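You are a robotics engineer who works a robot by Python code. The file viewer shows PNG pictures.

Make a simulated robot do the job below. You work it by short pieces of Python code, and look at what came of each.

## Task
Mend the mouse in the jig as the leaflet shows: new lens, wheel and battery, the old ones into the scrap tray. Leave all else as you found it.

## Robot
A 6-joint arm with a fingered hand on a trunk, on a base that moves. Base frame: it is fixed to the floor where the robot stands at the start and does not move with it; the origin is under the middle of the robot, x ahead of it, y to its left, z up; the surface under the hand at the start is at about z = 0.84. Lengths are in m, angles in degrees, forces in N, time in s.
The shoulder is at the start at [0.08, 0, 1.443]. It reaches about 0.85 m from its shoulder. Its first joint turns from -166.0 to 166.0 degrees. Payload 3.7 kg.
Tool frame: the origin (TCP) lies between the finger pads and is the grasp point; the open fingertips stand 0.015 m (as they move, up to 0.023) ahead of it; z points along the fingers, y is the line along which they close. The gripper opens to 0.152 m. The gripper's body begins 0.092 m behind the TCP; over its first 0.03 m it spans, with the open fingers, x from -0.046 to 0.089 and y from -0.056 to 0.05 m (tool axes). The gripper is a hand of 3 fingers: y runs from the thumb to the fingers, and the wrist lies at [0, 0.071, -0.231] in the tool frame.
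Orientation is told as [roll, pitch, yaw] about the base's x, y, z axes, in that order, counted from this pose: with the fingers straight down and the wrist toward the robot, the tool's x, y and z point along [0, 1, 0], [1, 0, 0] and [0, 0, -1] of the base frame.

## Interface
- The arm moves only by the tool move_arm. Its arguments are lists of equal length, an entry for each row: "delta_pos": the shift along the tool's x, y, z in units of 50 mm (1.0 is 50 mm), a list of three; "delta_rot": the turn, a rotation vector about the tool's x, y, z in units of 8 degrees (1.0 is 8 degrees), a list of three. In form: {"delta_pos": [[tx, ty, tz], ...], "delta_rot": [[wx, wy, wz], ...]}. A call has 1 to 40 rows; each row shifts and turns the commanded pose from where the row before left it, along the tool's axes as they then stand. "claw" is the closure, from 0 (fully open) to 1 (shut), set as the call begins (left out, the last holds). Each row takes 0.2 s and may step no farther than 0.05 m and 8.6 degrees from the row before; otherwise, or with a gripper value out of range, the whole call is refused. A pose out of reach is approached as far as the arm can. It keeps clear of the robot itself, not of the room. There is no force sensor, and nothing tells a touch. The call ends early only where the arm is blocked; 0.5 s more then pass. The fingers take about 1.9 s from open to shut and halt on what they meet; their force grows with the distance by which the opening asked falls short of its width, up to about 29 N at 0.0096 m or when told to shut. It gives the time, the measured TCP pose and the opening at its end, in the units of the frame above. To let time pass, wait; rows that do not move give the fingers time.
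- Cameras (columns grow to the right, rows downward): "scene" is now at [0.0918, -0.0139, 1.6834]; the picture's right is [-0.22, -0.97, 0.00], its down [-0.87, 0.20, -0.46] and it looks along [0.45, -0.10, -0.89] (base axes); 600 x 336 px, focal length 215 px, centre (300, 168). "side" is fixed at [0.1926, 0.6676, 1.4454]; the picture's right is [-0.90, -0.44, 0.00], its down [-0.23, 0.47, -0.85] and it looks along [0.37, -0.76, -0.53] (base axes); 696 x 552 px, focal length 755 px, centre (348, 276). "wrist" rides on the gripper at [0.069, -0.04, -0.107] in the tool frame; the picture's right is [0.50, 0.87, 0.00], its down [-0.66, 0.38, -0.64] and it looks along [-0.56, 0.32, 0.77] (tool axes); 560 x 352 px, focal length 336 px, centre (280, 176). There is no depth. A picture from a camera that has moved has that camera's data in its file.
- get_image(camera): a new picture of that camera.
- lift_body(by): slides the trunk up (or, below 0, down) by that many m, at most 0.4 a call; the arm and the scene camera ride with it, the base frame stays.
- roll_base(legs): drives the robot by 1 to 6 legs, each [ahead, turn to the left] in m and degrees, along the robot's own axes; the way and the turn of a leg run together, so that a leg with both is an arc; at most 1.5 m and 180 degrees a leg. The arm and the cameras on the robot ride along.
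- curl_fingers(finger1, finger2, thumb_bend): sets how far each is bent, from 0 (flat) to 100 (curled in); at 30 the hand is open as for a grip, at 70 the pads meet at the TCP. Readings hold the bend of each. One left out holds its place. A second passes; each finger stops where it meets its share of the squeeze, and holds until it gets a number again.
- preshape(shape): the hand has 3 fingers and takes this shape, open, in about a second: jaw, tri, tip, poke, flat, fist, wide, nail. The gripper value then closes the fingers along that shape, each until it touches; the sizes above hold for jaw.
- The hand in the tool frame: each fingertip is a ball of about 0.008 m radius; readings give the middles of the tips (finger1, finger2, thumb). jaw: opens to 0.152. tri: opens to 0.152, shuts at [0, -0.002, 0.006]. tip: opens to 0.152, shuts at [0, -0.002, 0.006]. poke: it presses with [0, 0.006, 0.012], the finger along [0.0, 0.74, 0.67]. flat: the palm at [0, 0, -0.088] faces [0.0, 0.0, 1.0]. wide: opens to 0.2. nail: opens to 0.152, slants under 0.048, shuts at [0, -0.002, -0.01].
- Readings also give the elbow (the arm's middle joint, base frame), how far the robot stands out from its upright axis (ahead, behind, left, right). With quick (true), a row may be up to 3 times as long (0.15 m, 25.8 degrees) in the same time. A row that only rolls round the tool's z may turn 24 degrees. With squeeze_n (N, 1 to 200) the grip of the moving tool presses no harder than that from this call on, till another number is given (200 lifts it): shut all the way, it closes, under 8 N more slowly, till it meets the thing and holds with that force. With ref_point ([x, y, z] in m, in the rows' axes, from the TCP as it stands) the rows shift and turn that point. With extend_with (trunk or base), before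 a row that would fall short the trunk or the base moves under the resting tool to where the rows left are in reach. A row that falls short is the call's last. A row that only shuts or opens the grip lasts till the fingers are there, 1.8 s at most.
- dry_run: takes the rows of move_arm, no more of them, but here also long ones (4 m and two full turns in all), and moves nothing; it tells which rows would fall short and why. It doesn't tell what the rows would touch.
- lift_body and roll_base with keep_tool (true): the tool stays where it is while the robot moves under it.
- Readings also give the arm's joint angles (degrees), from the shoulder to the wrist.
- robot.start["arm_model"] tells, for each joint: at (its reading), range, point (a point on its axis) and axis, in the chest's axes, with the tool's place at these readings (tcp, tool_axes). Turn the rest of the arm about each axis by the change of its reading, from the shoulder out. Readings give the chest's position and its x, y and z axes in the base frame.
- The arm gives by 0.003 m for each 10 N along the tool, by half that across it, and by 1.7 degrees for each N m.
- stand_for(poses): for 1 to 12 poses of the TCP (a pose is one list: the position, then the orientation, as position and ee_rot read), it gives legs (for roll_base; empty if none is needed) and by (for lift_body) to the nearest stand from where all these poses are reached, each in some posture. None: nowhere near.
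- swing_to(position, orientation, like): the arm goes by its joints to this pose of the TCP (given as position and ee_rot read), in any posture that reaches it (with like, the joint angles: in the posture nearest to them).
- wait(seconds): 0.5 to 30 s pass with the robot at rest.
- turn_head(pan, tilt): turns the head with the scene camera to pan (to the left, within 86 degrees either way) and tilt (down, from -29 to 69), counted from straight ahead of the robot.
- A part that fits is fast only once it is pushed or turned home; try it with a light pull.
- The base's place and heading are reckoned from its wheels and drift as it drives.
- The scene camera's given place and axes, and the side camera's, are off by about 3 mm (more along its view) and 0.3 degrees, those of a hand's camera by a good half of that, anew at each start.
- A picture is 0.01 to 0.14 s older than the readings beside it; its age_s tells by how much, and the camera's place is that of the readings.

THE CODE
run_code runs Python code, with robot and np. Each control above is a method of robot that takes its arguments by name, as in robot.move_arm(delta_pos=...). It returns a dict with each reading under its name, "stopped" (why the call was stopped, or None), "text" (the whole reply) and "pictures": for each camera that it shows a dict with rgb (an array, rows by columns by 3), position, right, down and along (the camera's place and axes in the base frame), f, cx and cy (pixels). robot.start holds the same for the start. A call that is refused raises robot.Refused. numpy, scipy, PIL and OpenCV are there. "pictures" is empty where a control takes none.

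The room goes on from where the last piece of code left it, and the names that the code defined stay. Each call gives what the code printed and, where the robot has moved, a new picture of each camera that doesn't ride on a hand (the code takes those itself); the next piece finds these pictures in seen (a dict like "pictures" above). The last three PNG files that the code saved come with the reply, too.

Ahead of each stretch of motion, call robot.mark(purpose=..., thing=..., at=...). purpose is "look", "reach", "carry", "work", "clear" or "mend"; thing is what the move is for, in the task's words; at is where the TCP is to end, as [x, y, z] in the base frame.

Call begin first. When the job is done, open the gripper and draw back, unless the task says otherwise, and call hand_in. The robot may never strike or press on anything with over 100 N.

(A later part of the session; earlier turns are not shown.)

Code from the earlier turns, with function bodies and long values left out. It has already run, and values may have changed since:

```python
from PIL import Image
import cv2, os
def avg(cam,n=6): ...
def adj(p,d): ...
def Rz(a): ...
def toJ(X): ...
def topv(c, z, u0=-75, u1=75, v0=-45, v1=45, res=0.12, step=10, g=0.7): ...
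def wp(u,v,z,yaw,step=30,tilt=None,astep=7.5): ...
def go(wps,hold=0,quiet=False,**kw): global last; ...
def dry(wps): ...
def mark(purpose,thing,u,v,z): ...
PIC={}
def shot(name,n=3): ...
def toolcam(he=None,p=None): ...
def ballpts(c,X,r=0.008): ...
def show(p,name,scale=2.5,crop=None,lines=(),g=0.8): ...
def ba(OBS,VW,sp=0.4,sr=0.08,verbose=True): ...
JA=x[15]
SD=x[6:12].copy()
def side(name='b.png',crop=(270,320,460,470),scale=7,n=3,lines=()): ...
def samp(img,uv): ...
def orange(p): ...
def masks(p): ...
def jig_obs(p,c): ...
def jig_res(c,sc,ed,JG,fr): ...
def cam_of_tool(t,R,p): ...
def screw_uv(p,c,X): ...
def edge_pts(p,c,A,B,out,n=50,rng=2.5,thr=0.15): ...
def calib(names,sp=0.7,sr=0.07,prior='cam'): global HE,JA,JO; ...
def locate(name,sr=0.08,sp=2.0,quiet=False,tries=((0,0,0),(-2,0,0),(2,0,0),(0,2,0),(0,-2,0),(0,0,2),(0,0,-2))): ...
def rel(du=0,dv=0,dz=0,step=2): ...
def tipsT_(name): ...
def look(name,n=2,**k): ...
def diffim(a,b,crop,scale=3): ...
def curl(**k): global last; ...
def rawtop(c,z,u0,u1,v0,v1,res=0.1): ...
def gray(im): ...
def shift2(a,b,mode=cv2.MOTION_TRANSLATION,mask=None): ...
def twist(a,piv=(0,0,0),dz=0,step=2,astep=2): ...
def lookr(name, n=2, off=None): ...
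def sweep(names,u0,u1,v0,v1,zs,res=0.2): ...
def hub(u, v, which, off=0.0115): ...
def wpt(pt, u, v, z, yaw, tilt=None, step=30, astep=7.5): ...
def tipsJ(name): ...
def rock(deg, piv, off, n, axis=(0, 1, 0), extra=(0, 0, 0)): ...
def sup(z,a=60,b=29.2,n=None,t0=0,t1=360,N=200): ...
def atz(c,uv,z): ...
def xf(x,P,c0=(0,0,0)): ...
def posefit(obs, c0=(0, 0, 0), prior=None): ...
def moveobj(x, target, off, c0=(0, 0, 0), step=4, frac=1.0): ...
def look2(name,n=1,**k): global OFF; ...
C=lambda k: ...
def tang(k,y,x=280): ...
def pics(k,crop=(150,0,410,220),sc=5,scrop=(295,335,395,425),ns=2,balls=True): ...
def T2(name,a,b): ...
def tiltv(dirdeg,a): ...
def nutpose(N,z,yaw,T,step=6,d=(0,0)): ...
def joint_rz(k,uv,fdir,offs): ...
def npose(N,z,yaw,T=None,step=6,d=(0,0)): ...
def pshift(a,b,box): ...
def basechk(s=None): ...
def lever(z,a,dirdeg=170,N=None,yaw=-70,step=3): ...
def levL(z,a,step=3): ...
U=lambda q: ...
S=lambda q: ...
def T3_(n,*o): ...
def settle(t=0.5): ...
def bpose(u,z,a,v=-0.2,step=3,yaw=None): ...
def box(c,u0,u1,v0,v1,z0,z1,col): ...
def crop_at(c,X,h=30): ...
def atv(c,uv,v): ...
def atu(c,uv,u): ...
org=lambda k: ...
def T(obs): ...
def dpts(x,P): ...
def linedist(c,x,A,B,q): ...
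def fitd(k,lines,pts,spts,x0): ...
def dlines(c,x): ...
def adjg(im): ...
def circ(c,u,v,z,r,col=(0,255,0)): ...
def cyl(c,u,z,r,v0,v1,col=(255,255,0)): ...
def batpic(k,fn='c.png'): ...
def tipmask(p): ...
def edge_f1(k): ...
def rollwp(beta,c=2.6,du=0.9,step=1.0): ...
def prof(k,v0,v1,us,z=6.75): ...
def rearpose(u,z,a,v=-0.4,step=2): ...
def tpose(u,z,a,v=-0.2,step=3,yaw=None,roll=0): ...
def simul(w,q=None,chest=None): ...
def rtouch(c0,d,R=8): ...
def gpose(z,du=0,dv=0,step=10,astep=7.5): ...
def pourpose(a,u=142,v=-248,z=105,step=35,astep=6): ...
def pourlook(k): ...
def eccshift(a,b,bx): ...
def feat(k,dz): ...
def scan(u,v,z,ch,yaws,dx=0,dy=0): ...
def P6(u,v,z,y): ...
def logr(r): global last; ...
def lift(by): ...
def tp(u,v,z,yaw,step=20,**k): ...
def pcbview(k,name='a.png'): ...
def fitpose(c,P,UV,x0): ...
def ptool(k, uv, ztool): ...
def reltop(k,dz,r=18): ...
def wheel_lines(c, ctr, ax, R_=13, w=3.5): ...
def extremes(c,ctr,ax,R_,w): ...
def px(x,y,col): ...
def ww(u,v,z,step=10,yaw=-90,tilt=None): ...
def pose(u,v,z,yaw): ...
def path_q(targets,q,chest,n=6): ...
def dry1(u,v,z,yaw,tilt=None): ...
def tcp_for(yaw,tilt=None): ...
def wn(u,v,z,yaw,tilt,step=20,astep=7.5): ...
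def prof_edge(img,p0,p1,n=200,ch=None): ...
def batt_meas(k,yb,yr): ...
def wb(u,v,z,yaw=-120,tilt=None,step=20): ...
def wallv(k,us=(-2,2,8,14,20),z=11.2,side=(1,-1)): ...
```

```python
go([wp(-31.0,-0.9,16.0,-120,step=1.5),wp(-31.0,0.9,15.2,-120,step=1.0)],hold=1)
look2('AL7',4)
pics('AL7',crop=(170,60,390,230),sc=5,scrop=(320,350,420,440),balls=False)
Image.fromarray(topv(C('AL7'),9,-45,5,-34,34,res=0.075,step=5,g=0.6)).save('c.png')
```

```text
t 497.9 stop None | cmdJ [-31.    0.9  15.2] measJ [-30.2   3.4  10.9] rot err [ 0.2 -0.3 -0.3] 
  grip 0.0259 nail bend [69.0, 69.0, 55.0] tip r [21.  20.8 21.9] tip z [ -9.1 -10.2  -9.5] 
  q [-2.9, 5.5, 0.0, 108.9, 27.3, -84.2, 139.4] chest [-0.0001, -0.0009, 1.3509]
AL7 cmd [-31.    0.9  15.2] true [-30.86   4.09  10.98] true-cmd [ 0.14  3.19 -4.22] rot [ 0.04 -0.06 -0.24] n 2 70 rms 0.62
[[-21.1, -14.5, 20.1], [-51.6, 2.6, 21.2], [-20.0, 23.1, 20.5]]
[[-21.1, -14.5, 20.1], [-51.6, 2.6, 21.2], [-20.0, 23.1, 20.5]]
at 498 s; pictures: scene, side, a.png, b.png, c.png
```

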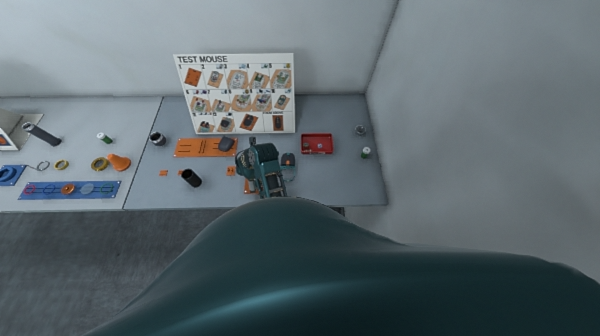

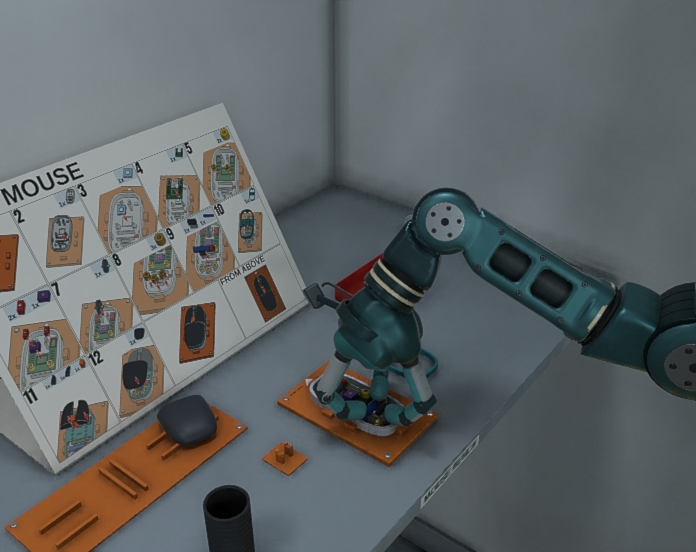

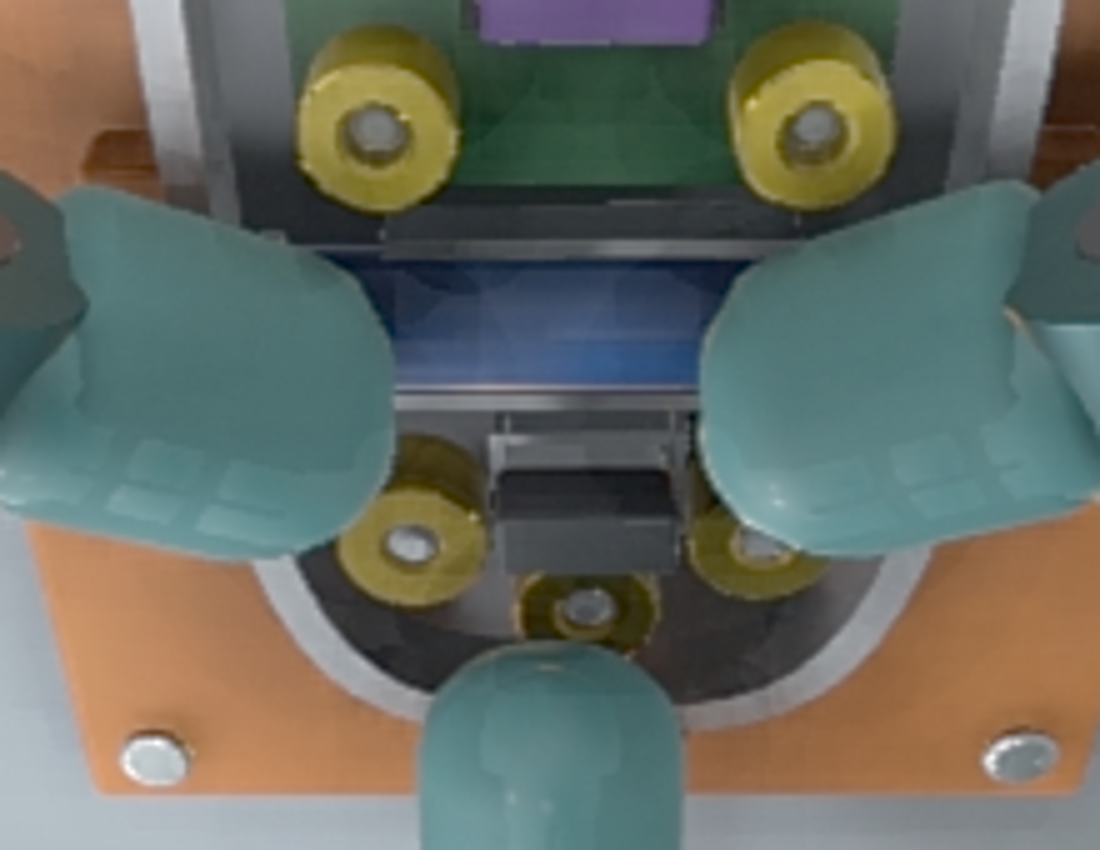

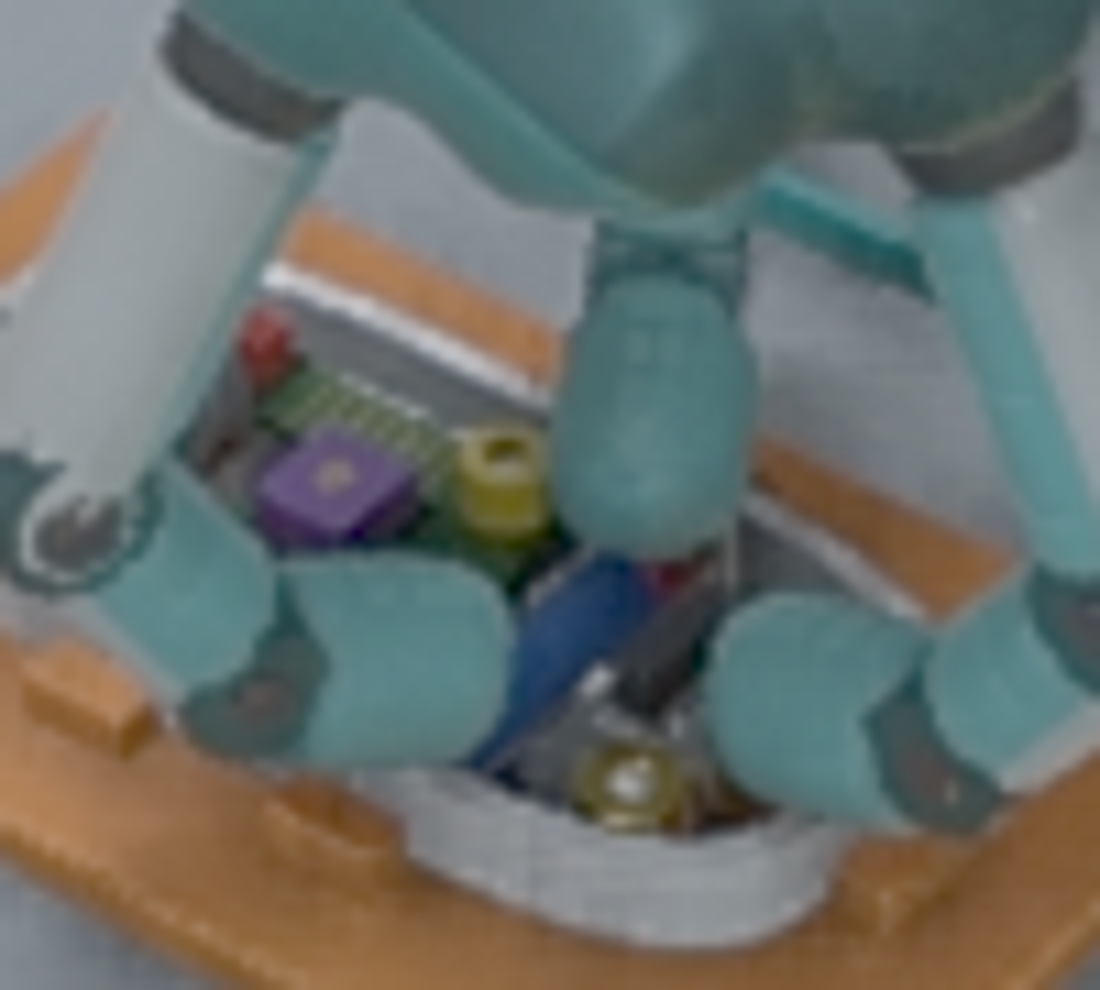

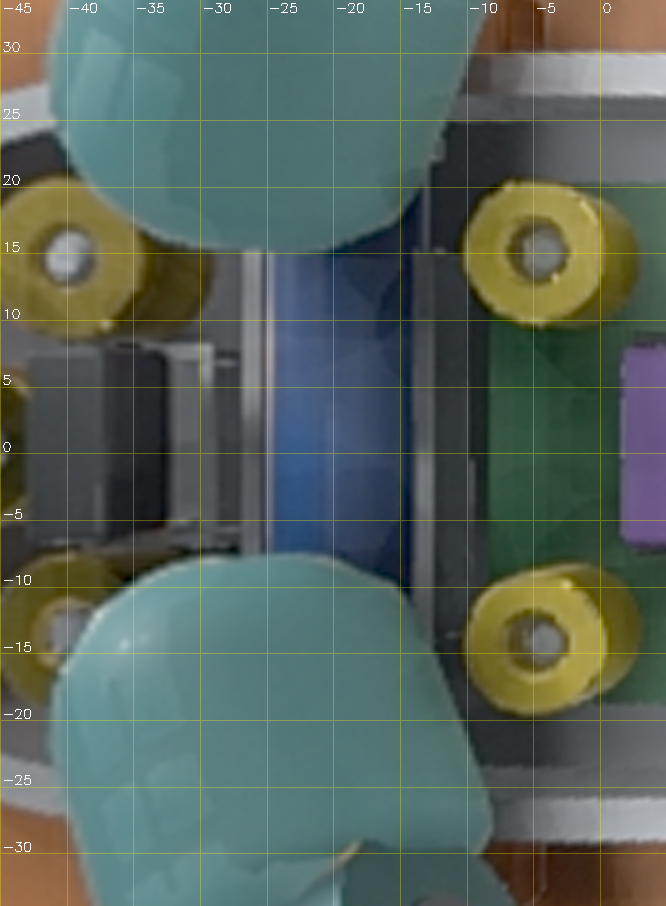

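```python
go([wp(-31.6,-2.4,14.2,-120,step=3.5),wp(-31.6,-2.4,10.4,-120,step=1.9)],hold=1)
look2('AL8',4)
pics('AL8',crop=(170,60,390,230),sc=5,scrop=(320,350,420,440),balls=False)
Image.fromarray(topv(C('AL8'),9,-45,5,-34,34,res=0.075,step=5,g=0.6)).save('c.png')
```

```text
t 499.2 stop None | cmdJ [-31.6  -2.4  10.4] measJ [-30.    0.5   7.5] rot err [ 0.3 -0.4 -0.4] 
  grip 0.0263 nail bend [70.0, 69.0, 55.0] tip r [20.3 20.8 20.9] tip z [-10.6 -10.2  -9.6] 
  q [-2.4, 5.0, 0.0, 108.7, 27.6, -83.7, 138.6] chest [-0.0004, -0.0007, 1.3525]
AL8 cmd [-31.6  -2.4  10.4] true [-31.68   0.98   8.02] true-cmd [-0.08  3.38 -2.38] rot [ 0.01 -0.2  -0.24] n 2 66 rms 0.58
[[-21.5, -16.6, 18.7], [-52.5, -0.5, 18.1], [-20.9, 18.9, 17.7]]
[[-21.5, -16.6, 18.7], [-52.5, -0.5, 18.1], [-20.9, 18.9, 17.7]]
at 499 s; pictures: scene, side, a.png, b.png, c.png
```

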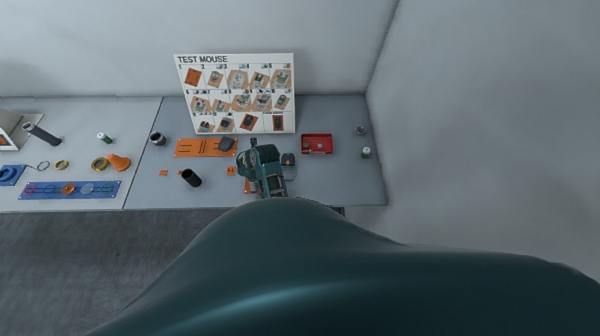

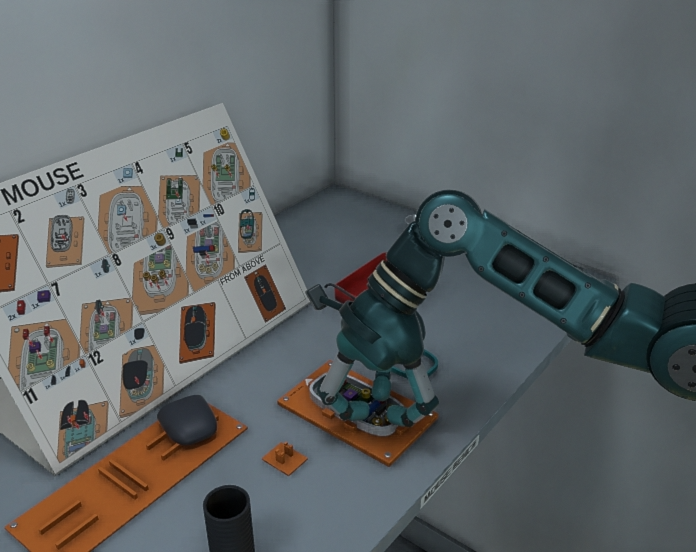

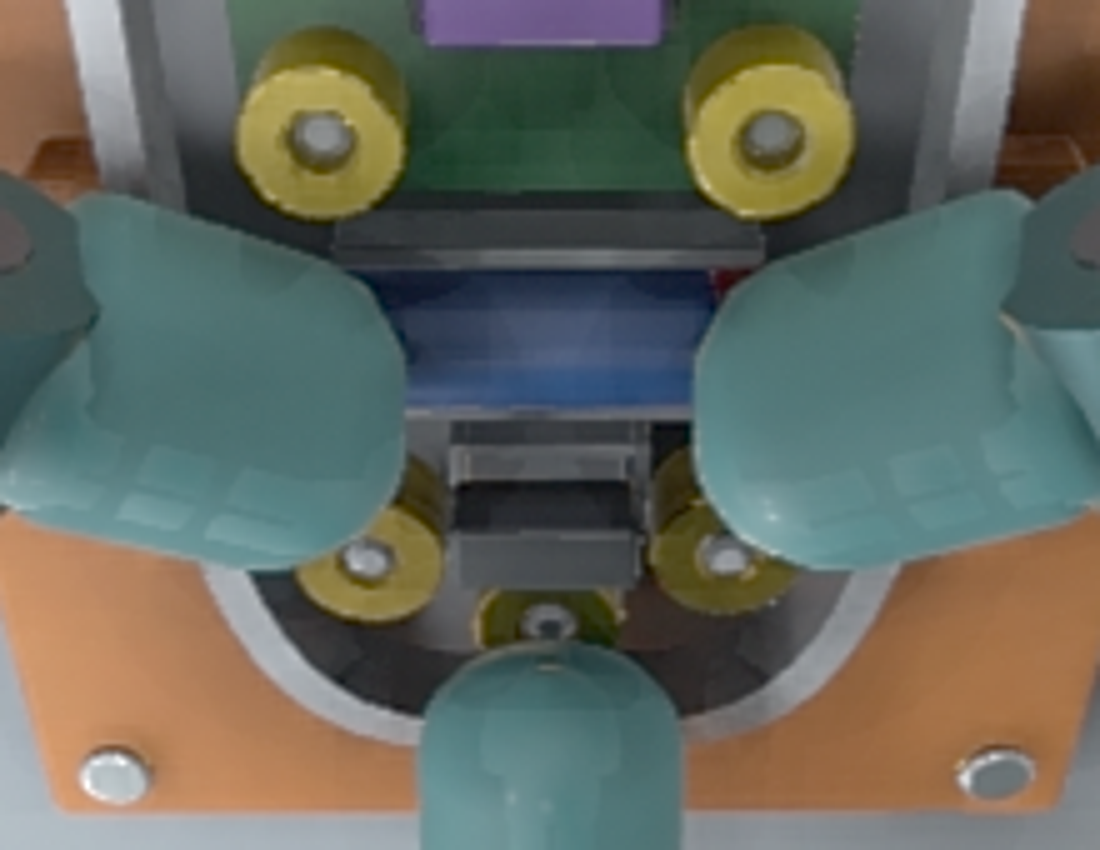

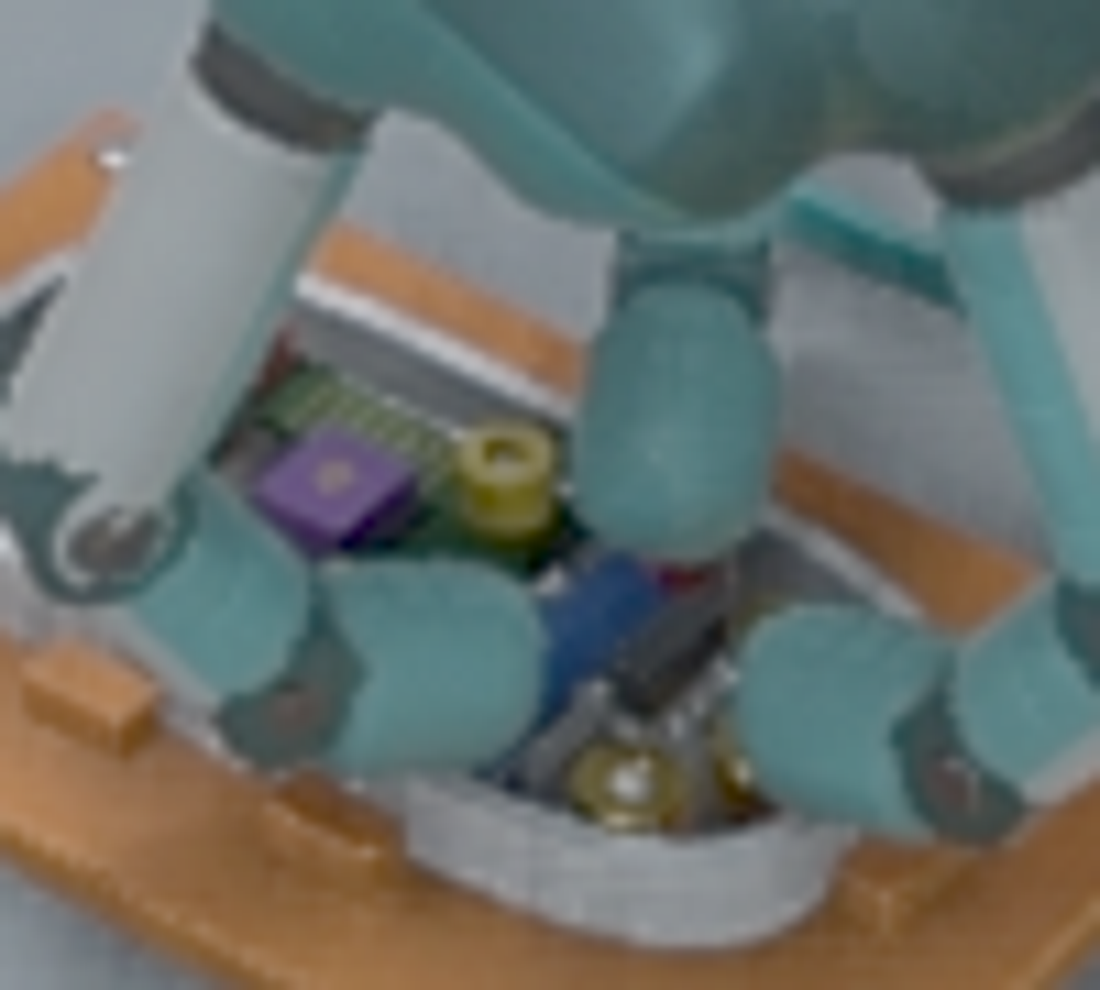

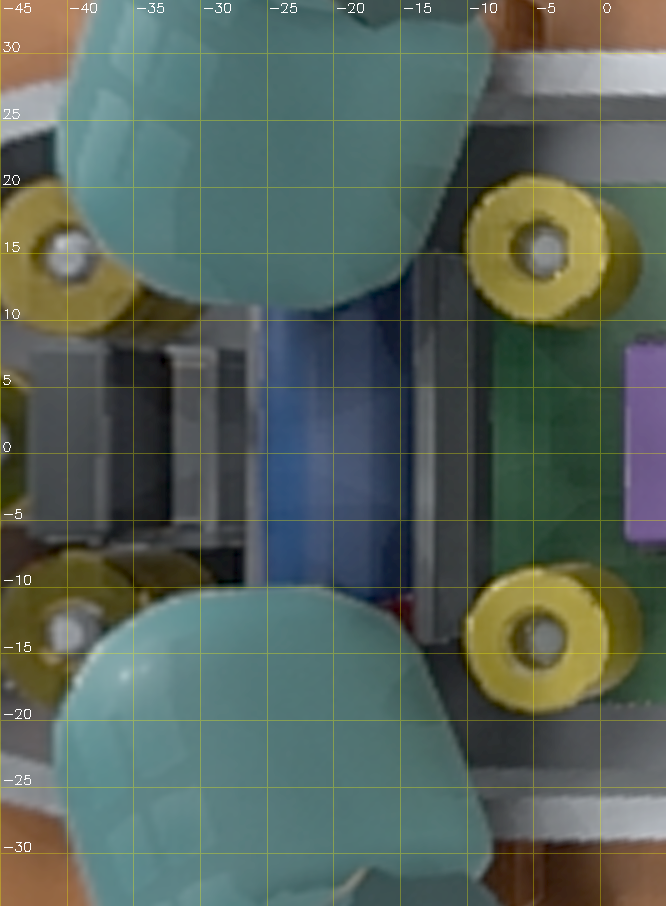

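```python
mark('clear','new battery',-24,-8,52)
go([wp(-31.6,-2.4,20,-120,step=10),wp(-24,-10,56,-120,step=20)],hold=0)
look2('AL9',5)
pics('AL9',crop=(180,0,400,190),sc=6,scrop=(300,350,420,440),balls=False)
Image.fromarray(topv(C('AL9'),11.2,-66,66,-36,36,res=0.08,step=5,g=0.6)).save('c.png')
```

```text
t 500.4 stop None | cmdJ [-24. -10.  56.] measJ [-23.1  -8.   51.8] rot err [ 0.2 -0.3 -0.2] 
  grip 0.0263 nail bend [69.0, 69.0, 55.0] tip r [21.4 20.8 20.5] tip z [-10.2 -10.2  -9.2] 
  q [-0.6, 8.5, 0.0, 114.4, 28.4, -92.6, 141.7] chest [-0.0005, 0.0008, 1.3521]
AL9 cmd [-24. -10.  56.] true [-23.97  -7.03  51.8 ] true-cmd [ 0.03  2.97 -4.2 ] rot [-0.   -0.01 -0.13] n 0 73 rms 0.66
[[-12.5, -25.0, 62.0], [-44.7, -8.5, 62.0], [-14.3, 11.1, 61.0]]
[[-12.5, -25.0, 62.0], [-44.7, -8.5, 62.0], [-14.3, 11.1, 61.0]]
at 500 s; pictures: scene, side, a.png, b.png, c.png
```

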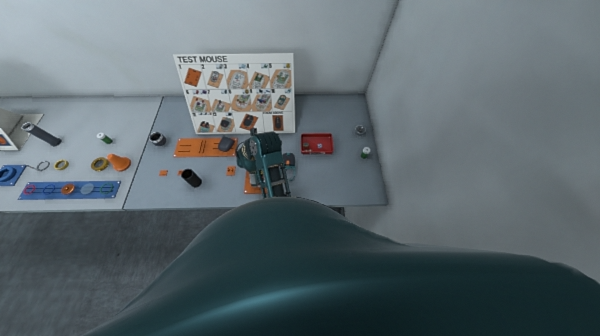

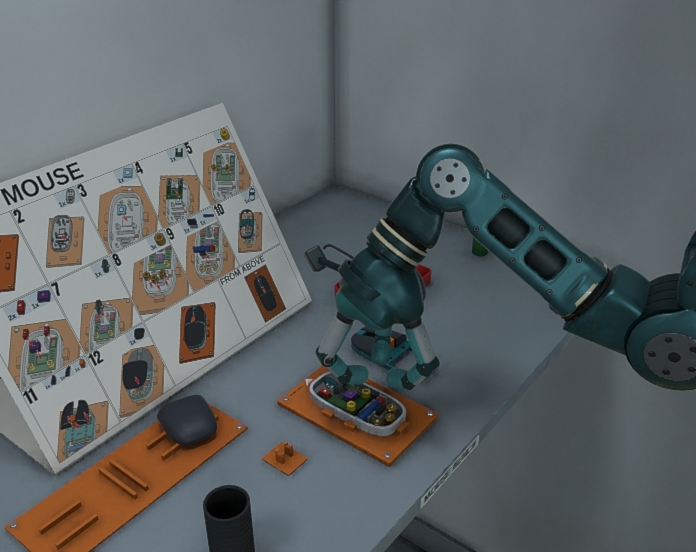

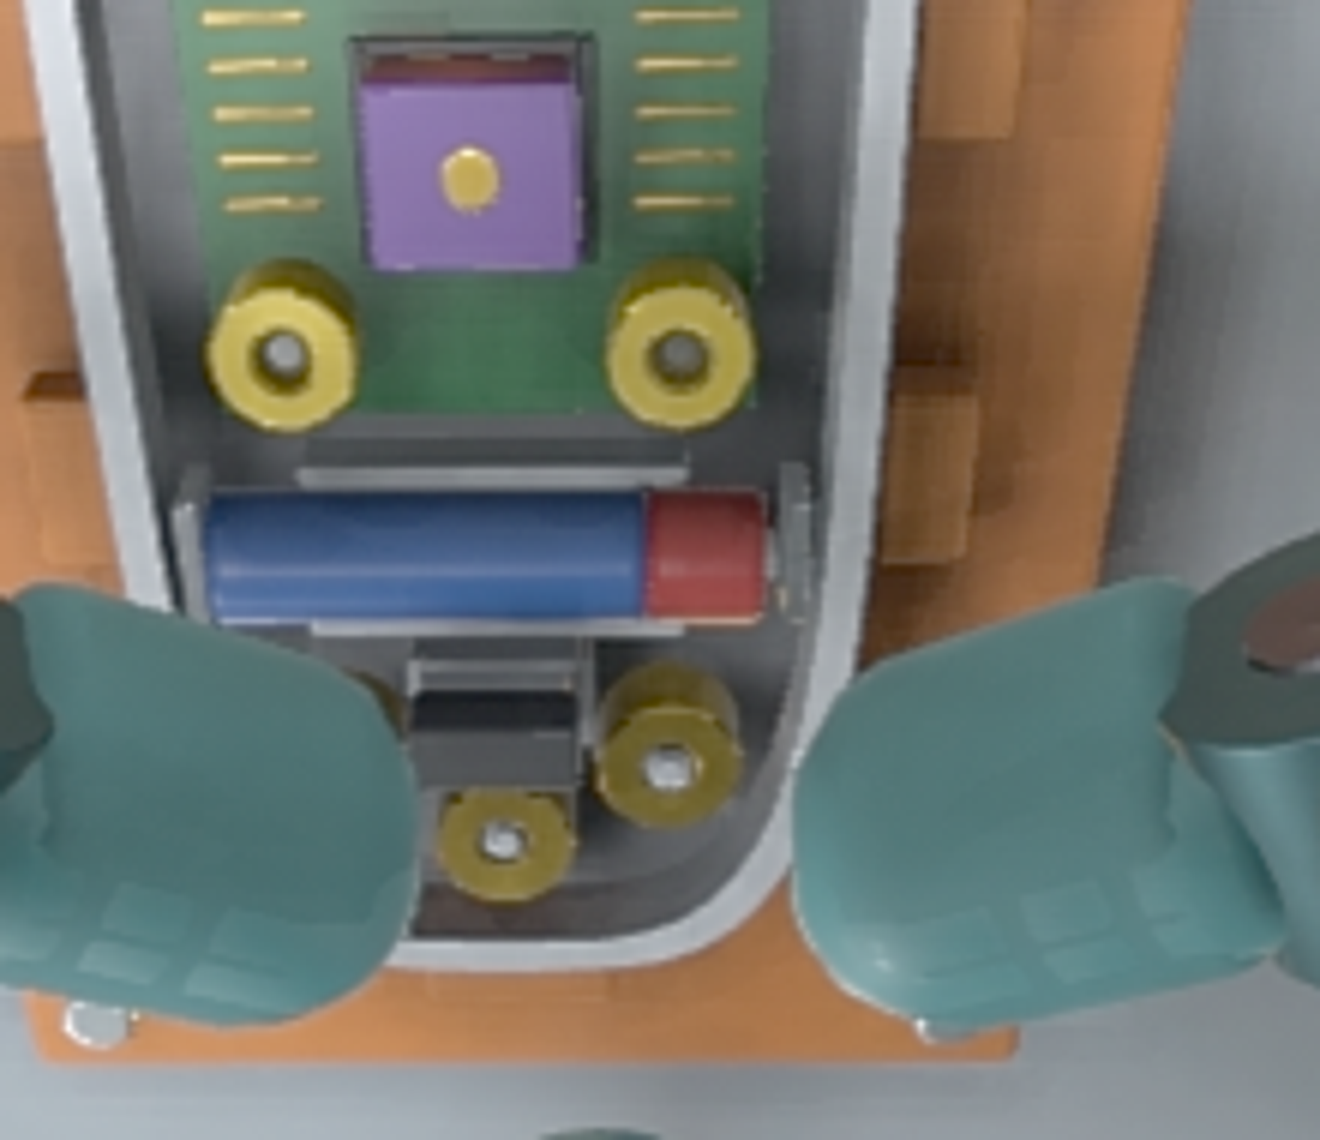

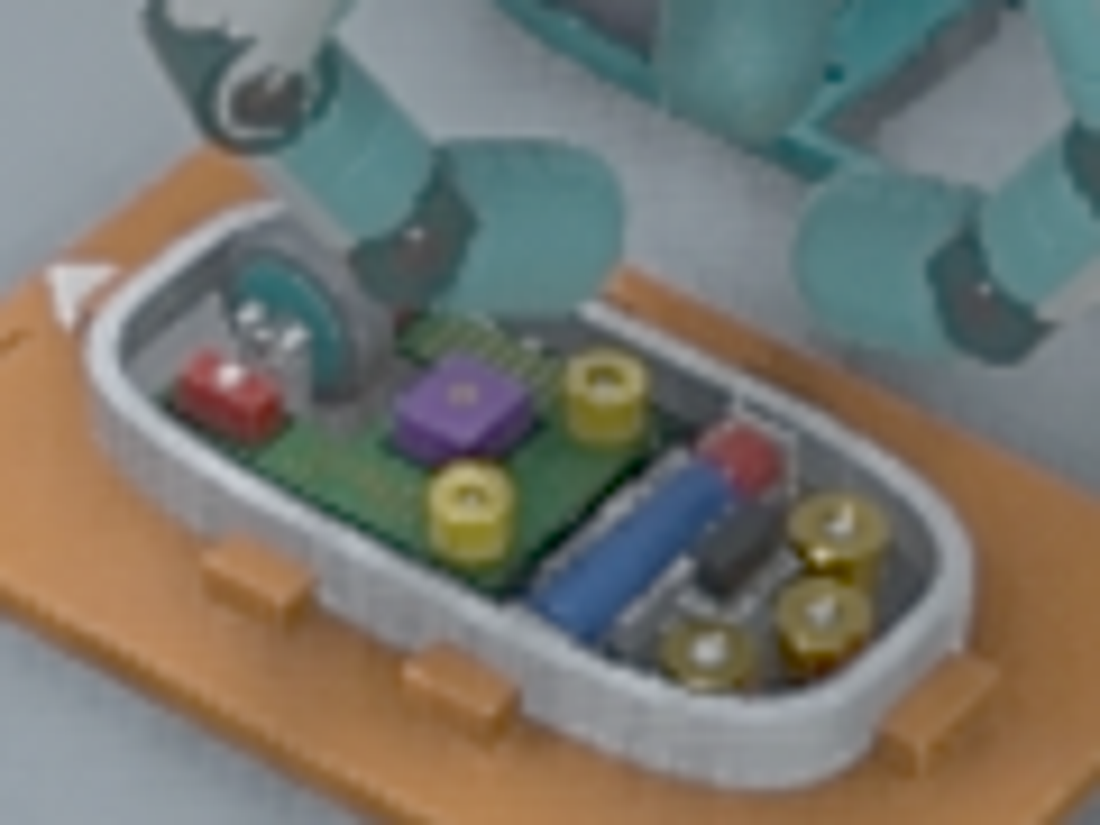

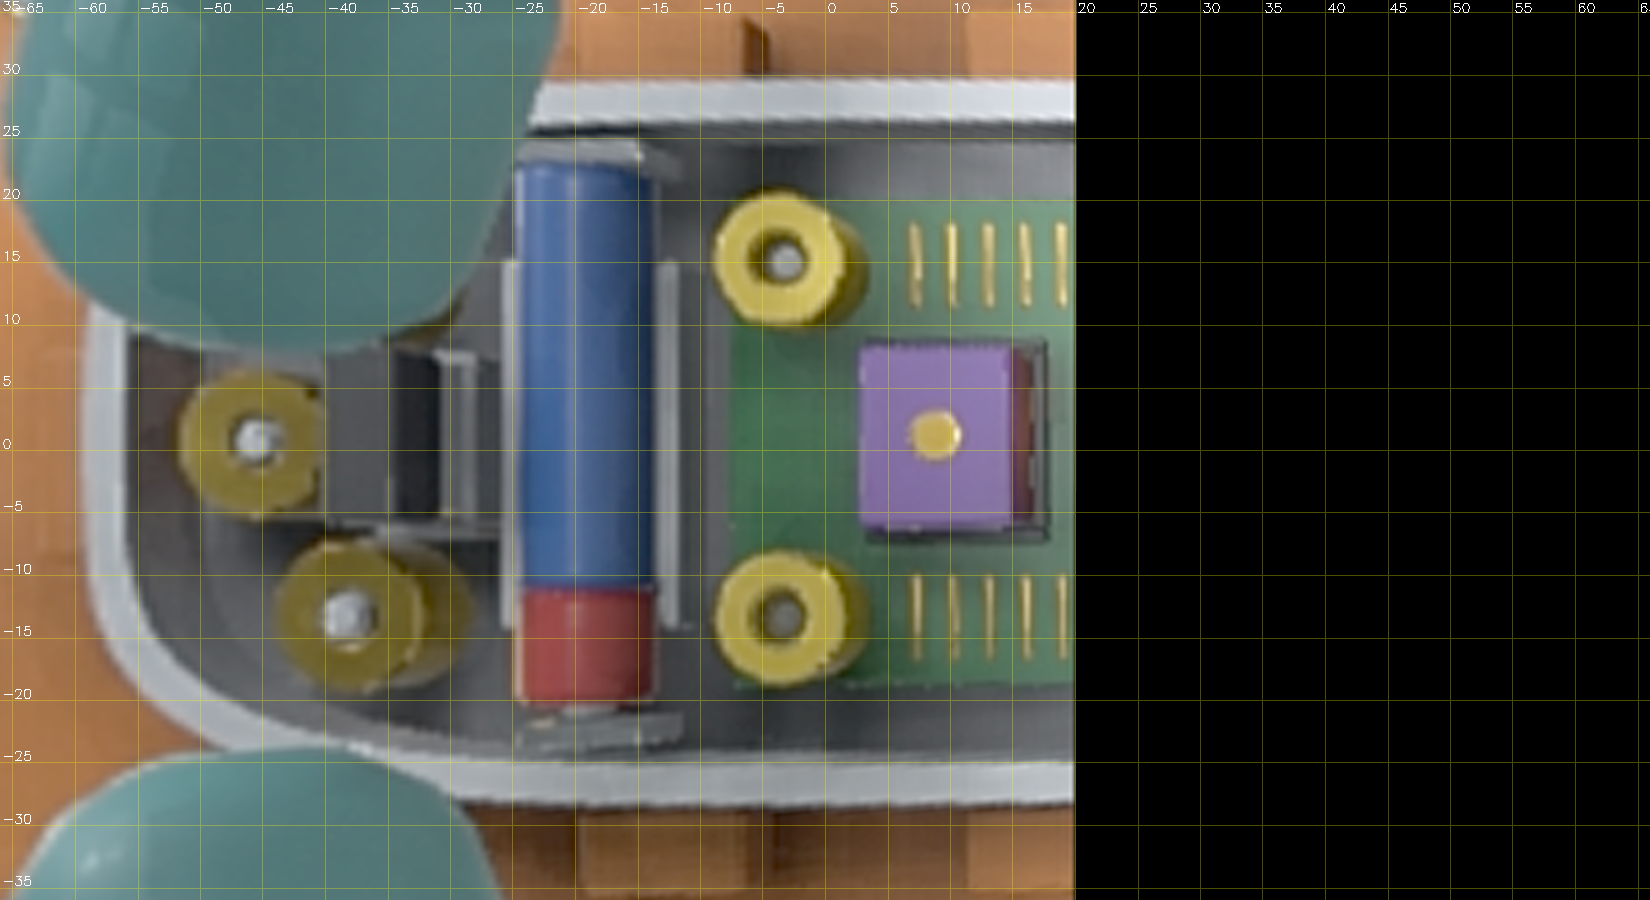

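```python
for k in ['I0','I1','I2','I3','I4','I5','I6','I7','I8','J0','J1','J2','J3','J4','J5','J6','J7','J8','J9','K0','K1','K2','K3','K4','K5','K6','K7','K8','K9','L0','L1','L2','L3','L4','L5','L6','L7','L8','L9','M0','M1','M2','M3']:
    if k in PIC and 'tool' in PIC[k]:
        r=PIC[k]['read'];f=np.array(r['fingertips'])*1e3;t,R=PIC[k]['tool']
        RJ_=Rz(JA).T@R
        print(k,r['clock'],r['shape'],'true',toJ(t).round(1),'yaw %.1f'%np.degrees(np.arctan2(RJ_[1,1],RJ_[0,1])),'zaxis',RJ_[:2,2].round(2),'r',np.hypot(f[:,0],f[:,1]).round(1),'z',f[:,2].round(1),'s'+k in PIC)
```

```text
I0 58.9 fingers true [ 5.4  7.2 65.2] yaw -119.9 zaxis [-0. -0.] r [46.  40.5 46.4] z [5.6 5.4 6.1] False
I1 60.0 fingers true [-31.9  -0.3  34.2] yaw -121.0 zaxis [-0. -0.] r [46.  40.5 46.4] z [5.6 5.4 6.1] False
I2 60.7 fingers true [-30.9  -0.3  25.9] yaw -121.0 zaxis [-0. -0.] r [46.  40.5 46.4] z [5.6 5.4 6.1] False
I3 62.7 fingers true [-30.3   0.5  26.6] yaw -121.0 zaxis [ 0. -0.] r [42.4 38.  41.1] z [7.2 7.3 7.6] False
I4 64.0 fingers true [-30.8  -0.5  27.4] yaw -121.0 zaxis [ 0. -0.] r [37.3 32.2 43.7] z [6.5 4.3 7.8] False
I5 65.8 fingers true [-30.1   0.4  22.8] yaw -121.0 zaxis [-0. -0.] r [48.4 42.1 48. ] z [5.9 5.9 5.2] False
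I6 67.5 fingers true [-30.    0.5  23.1] yaw -121.0 zaxis [ 0. -0.] r [39.9 37.7 40.1] z [7.2 5.8 7. ] False
I7 68.6 fingers true [-30.4   2.5  24.5] yaw -124.5 zaxis [-0. -0.] r [39.9 36.3 40.1] z [7.2 5.5 7. ] False
I8 69.6 fingers true [-29.4   2.8  28.9] yaw -125.7 zaxis [-0. -0.] r [39.6 37.  40. ] z [5.8 6.  6.2] False
J0 71.9 fingers true [-26.9   1.1  33.5] yaw -120.0 zaxis [-0.12  0.  ] r [45.7  9.8 46.1] z [4.9 6.9 5.4] False
J1 73.1 fingers true [-26.6   0.5  30.1] yaw -120.0 zaxis [-0.12  0.  ] r [45.7  6.3 46.1] z [4.9 5.  5.4] True
J2 74.6 fingers true [-22.3   0.5  28.6] yaw -118.8 zaxis [-0.35  0.  ] r [45.7  8.6 46.1] z [4.9 7.3 5.4] False
J3 75.9 fingers true [-22.9   0.7  29.1] yaw -118.6 zaxis [-0.35  0.  ] r [40.4  7.  39.5] z [7.2 7.  6.4] False
J4 77.2 fingers true [-25.3   1.   25.9] yaw -119.6 zaxis [-0.23  0.  ] r [39.8  0.4 38.5] z [5.8 4.9 5.4] False
J5 78.5 fingers true [-25.2  -0.2  23.9] yaw -120.0 zaxis [-0.07  0.  ] r [41.1  0.9 39.4] z [4.  2.6 4.4] False
J6 80.0 fingers true [-25.6   1.6  21.8] yaw -120.1 zaxis [-0.07  0.01] r [43.3  0.2 38.4] z [ 4.9 -2.5  3.7] False
J7 81.6 fingers true [-25.6   1.9  28.5] yaw -120.1 zaxis [-0.07  0.  ] r [43.8  0.2 36.8] z [ 3.7 -2.5  2.1] True
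J8 82.7 fingers true [-23.4   1.8  39.5] yaw -122.1 zaxis [-0.18 -0.02] r [34.7  0.2 42.6] z [ 7.8 -2.5  9.3] True
K0 86.9 fingers true [-25.8   0.4  25. ] yaw -118.4 zaxis [-0.38 -0.  ] r [45.8  8.3 45.6] z [6.6 5.1 5.3] True
K1 88.6 fingers true [-29.4   0.4  25.6] yaw -119.4 zaxis [-0.27  0.  ] r [45.8  6.9 47.1] z [6.6 4.9 6.3] True
K2 88.6 fingers true [-29.2   0.5  22.5] yaw -119.5 zaxis [-0.26  0.  ] r [45.8  6.9 47.1] z [6.6 4.9 6.3] True
K3 110.0 fingers true [-23.3   0.8  19.5] yaw -120.4 zaxis [-0.01  0.  ] r [45.8 12.6 47.1] z [6.6 4.1 6.3] True
K4 111.8 fingers true [-25.8   0.6  37.9] yaw -120.3 zaxis [-0. -0.] r [45.8  3.9 47.1] z [ 6.6 -2.6  6.3] True
K5 116.0 fingers true [-21.4  -0.4  15.6] yaw -120.4 zaxis [-0. -0.] r [45.8  2.2 47.1] z [ 6.6 -5.   6.3] True
K6 117.5 fingers true [-18.9  -0.2  20.3] yaw -120.4 zaxis [ 0.01 -0.  ] r [45.8  2.3 47.1] z [6.6 1.6 6.3] True
K7 118.7 fingers true [-17.5   1.4  20.7] yaw -120.4 zaxis [ 0.01 -0.  ] r [40.4  2.3 39. ] z [6.5 2.  5.9] False
K8 120.2 fingers true [-18.2   0.9  21. ] yaw -120.4 zaxis [ 0.01 -0.  ] r [42.2  2.2 41.9] z [6.9 2.5 5.8] True
K9 121.3 fingers true [-14.4   1.1  21.9] yaw -119.5 zaxis [-0.16  0.  ] r [40.1  4.8 39.2] z [5.1 4.  5.9] True
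L0 122.6 fingers true [-15.1   0.7  20.9] yaw -120.3 zaxis [-0.04  0.  ] r [40.8  3.6 40.8] z [5.9 3.8 7.1] True
L1 124.2 fingers true [-15.7   0.6  21.3] yaw -120.0 zaxis [0.1 0. ] r [40.8  2.2 40.8] z [5.9 2.5 7.1] True
L2 127.2 fingers true [-12.1   0.2  21.2] yaw -120.0 zaxis [-0.13  0.  ] r [45.5  6.8 46.6] z [7.  4.2 6.1] True
L3 128.1 fingers true [-11.7   0.3  21.7] yaw -120.2 zaxis [-0.09  0.  ] r [45.   5.8 46.6] z [6.5 3.7 6.1] False
L4 131.6 fingers true [-9.5  3.2 23.4] yaw -120.1 zaxis [-0.08  0.  ] r [41.2  8.6 37.9] z [7.3 5.7 6.4] False
L5 133.6 fingers true [-11.1   0.1  22.4] yaw -120.0 zaxis [ 0.06 -0.  ] r [39.5  5.7 41.7] z [6.6 3.4 7.5] True
L6 134.7 fingers true [-9.2  1.2 21.5] yaw -119.9 zaxis [0.14 0.  ] r [39.5  5.2 41.7] z [6.6 3.5 6.1] True
L7 136.2 fingers true [-11.8   0.5  26.5] yaw -119.9 zaxis [ 0.14 -0.  ] r [37.6 10.2 43. ] z [6.7 6.1 5.5] True
M0 138.2 fingers true [-9.9 -2.1 57.8] yaw -119.9 zaxis [0.12 0.  ] r [41.4 10.2 36.5] z [8.8 6.1 4.6] True
M1 140.2 fingers true [  13.6 -112.8   31.3] yaw -119.9 zaxis [ 0. -0.] r [41.4 10.2 36.5] z [8.8 6.1 4.6] True
M2 141.4 fingers true [  15.5 -112.8    7.7] yaw -119.8 zaxis [ 0. -0.] r [41.4 10.2 36.5] z [8.8 6.1 4.6] False
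M3 142.5 fingers true [  15.4 -112.8    7.8] yaw -119.8 zaxis [ 0. -0.] r [45.6 10.6 48. ] z [5.8 5.8 6.1] True
at 500 s; pictures: none, as the robot has not moved
```

```python
ims=[]
for k in ['I0','K4','L7','M0','M1','M3']:
    im=show(PIC[k],None,1.7,(105,0,455,300),(),0.55);cv2.putText(im,k,(5,20),0,0.7,(255,255,0),2);ims.append(im)
Image.fromarray(np.vstack([np.hstack(ims[i:i+3]) for i in (0,3)])).save('a.png')
ims=[]
for k,cr in [('sK4',(290,330,430,450)),('sL7',(290,330,430,450)),('sM0',(290,310,430,430)),('sM1',(320,280,460,400)),('sM3',(320,280,460,400)),('sAK2',(320,280,460,400))]:
    im=show(PIC[k],None,4.2,cr,(),0.55);cv2.putText(im,k,(5,20),0,0.7,(255,255,0),2);ims.append(im)
Image.fromarray(np.vstack([np.hstack(ims[i:i+3]) for i in (0,3)])).save('b.png')
```

```text
at 500 s; pictures: a.png, b.png
```

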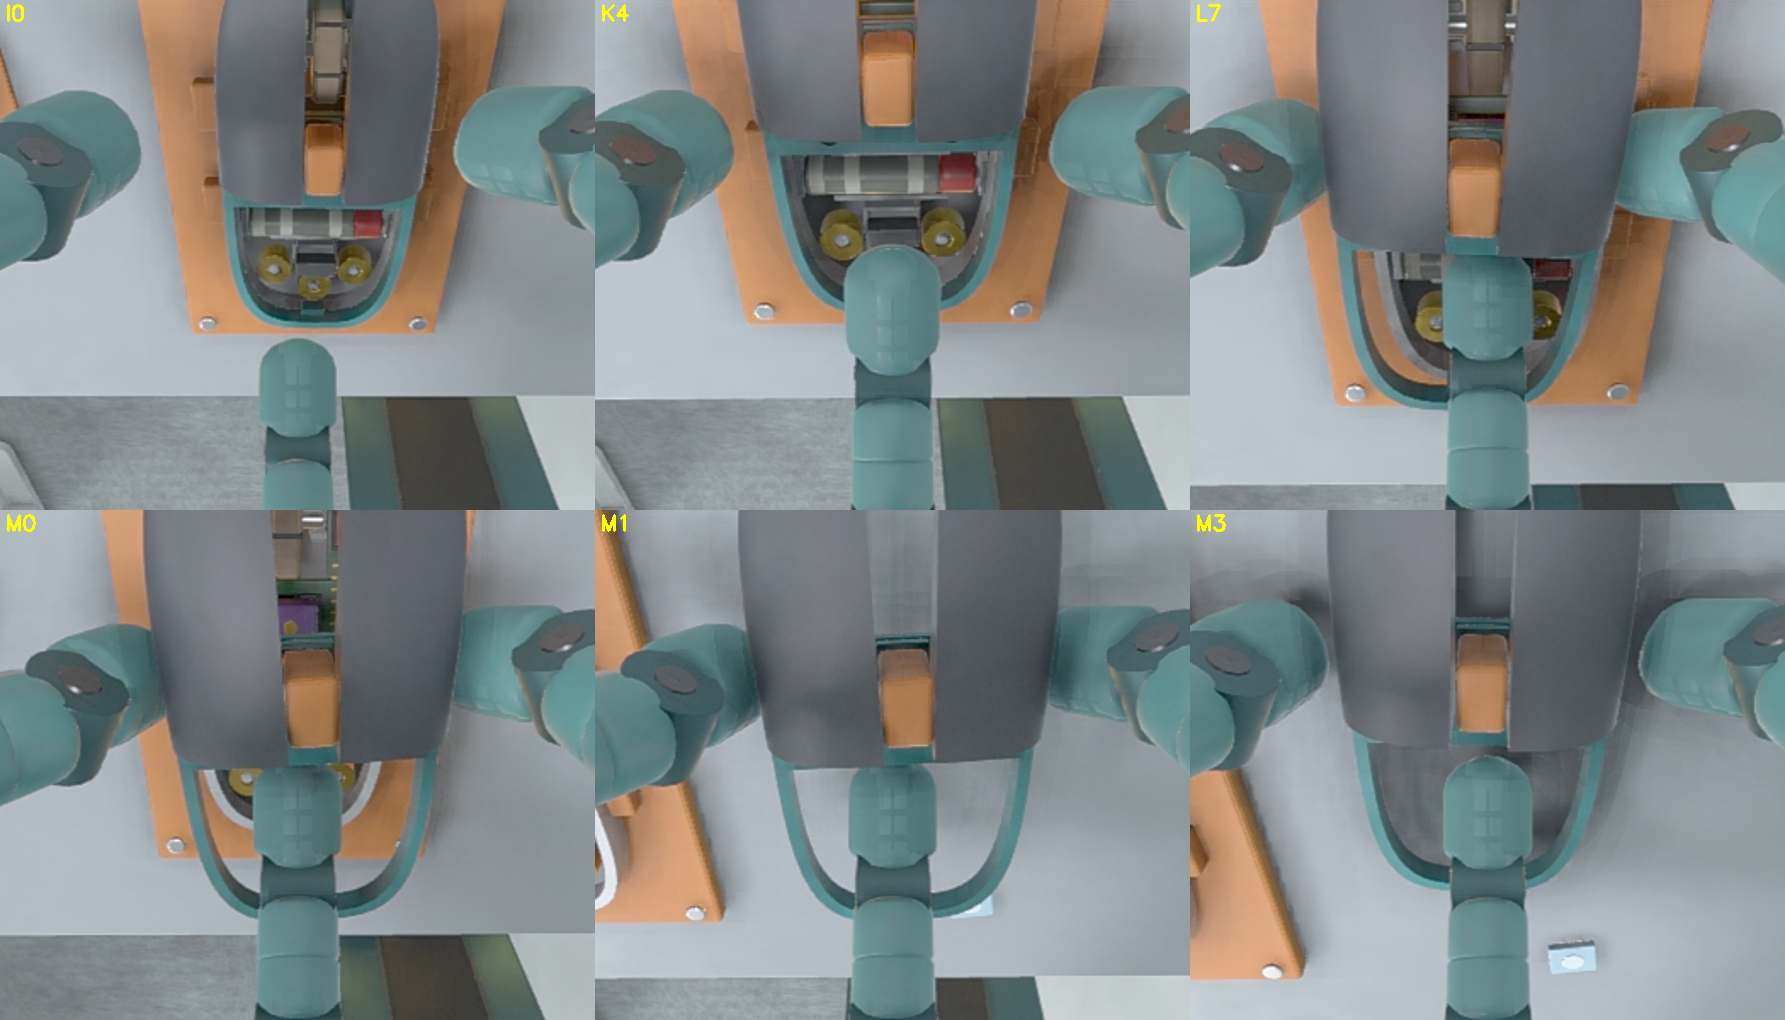

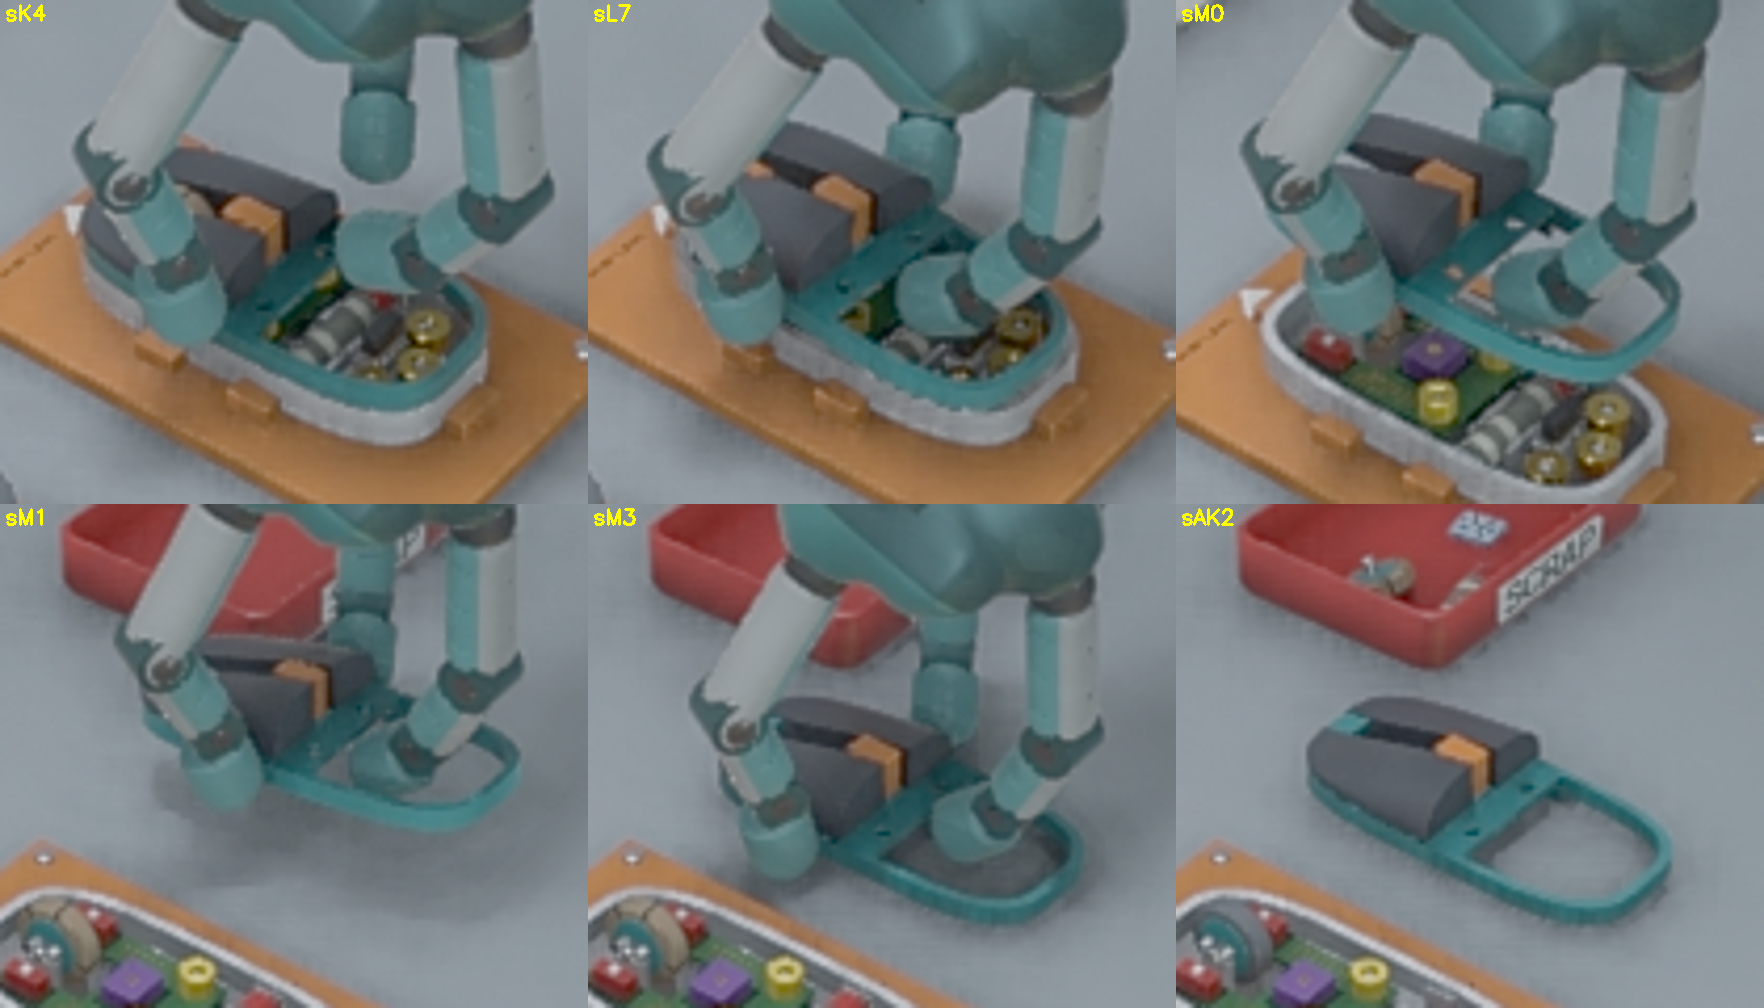

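```python
mark('reach','frame',1,-114,5)
logr(robot.preshape(shape='tip'))
OF=np.array([0.0,2.8,-4.1])
w=[tp(-12,-70,54,-120,step=32),tp(0,-113.5,36,-120,step=25)]
go(w,hold=1,claw=0.42,squeeze_n=8)
lookr('AM0',4)
print(tipsJ('AM0').round(1))
show(PIC['AM0'],'a.png',3,None,(),0.6)
PIC['sAM0']=s=adj(avg('side',4),SD);show(s,'b.png',8,(330,290,460,410),(),0.55)
```

```text
t 501.3 stop None | cmdJ [-24. -10.  56.] measJ [-23.5  -8.2  51.6] rot err [ 0.2 -0.3 -0.2] 
  grip 0.1421 tip bend [31.0, 31.0, 33.0] tip r [81.8 81.7 81.7] tip z [7.7 6.8 7.3] 
  q [-0.6, 8.5, 0.0, 114.4, 28.4, -92.6, 141.6] chest [-0.0007, 0.0009, 1.3522]
t 503.0 stop None | cmdJ [   0.  -116.3   40.1] measJ [   1.6 -113.9   34.9] rot err [ 0.2 -0.3 -0.1] 
  grip 0.0904 tip bend [48.0, 49.0, 45.0] tip r [49.9 48.5 57.5] tip z [5.6 6.4 7. ] 
  q [17.9, 10.3, 0.0, 108.0, 36.5, -97.4, 125.7] chest [-0.0007, 0.0013, 1.3522]
AM0 cam TCP [   0.1 -113.7   35.2] read [   1.6 -113.9   34.9] cmd [   0.  -116.3   40.1]
[[  25.4 -156.7   29.3]
 [ -48.1 -113.8   28.5]
 [  29.6  -64.1   27.9]]
at 503 s; pictures: scene, side, a.png, b.png
```

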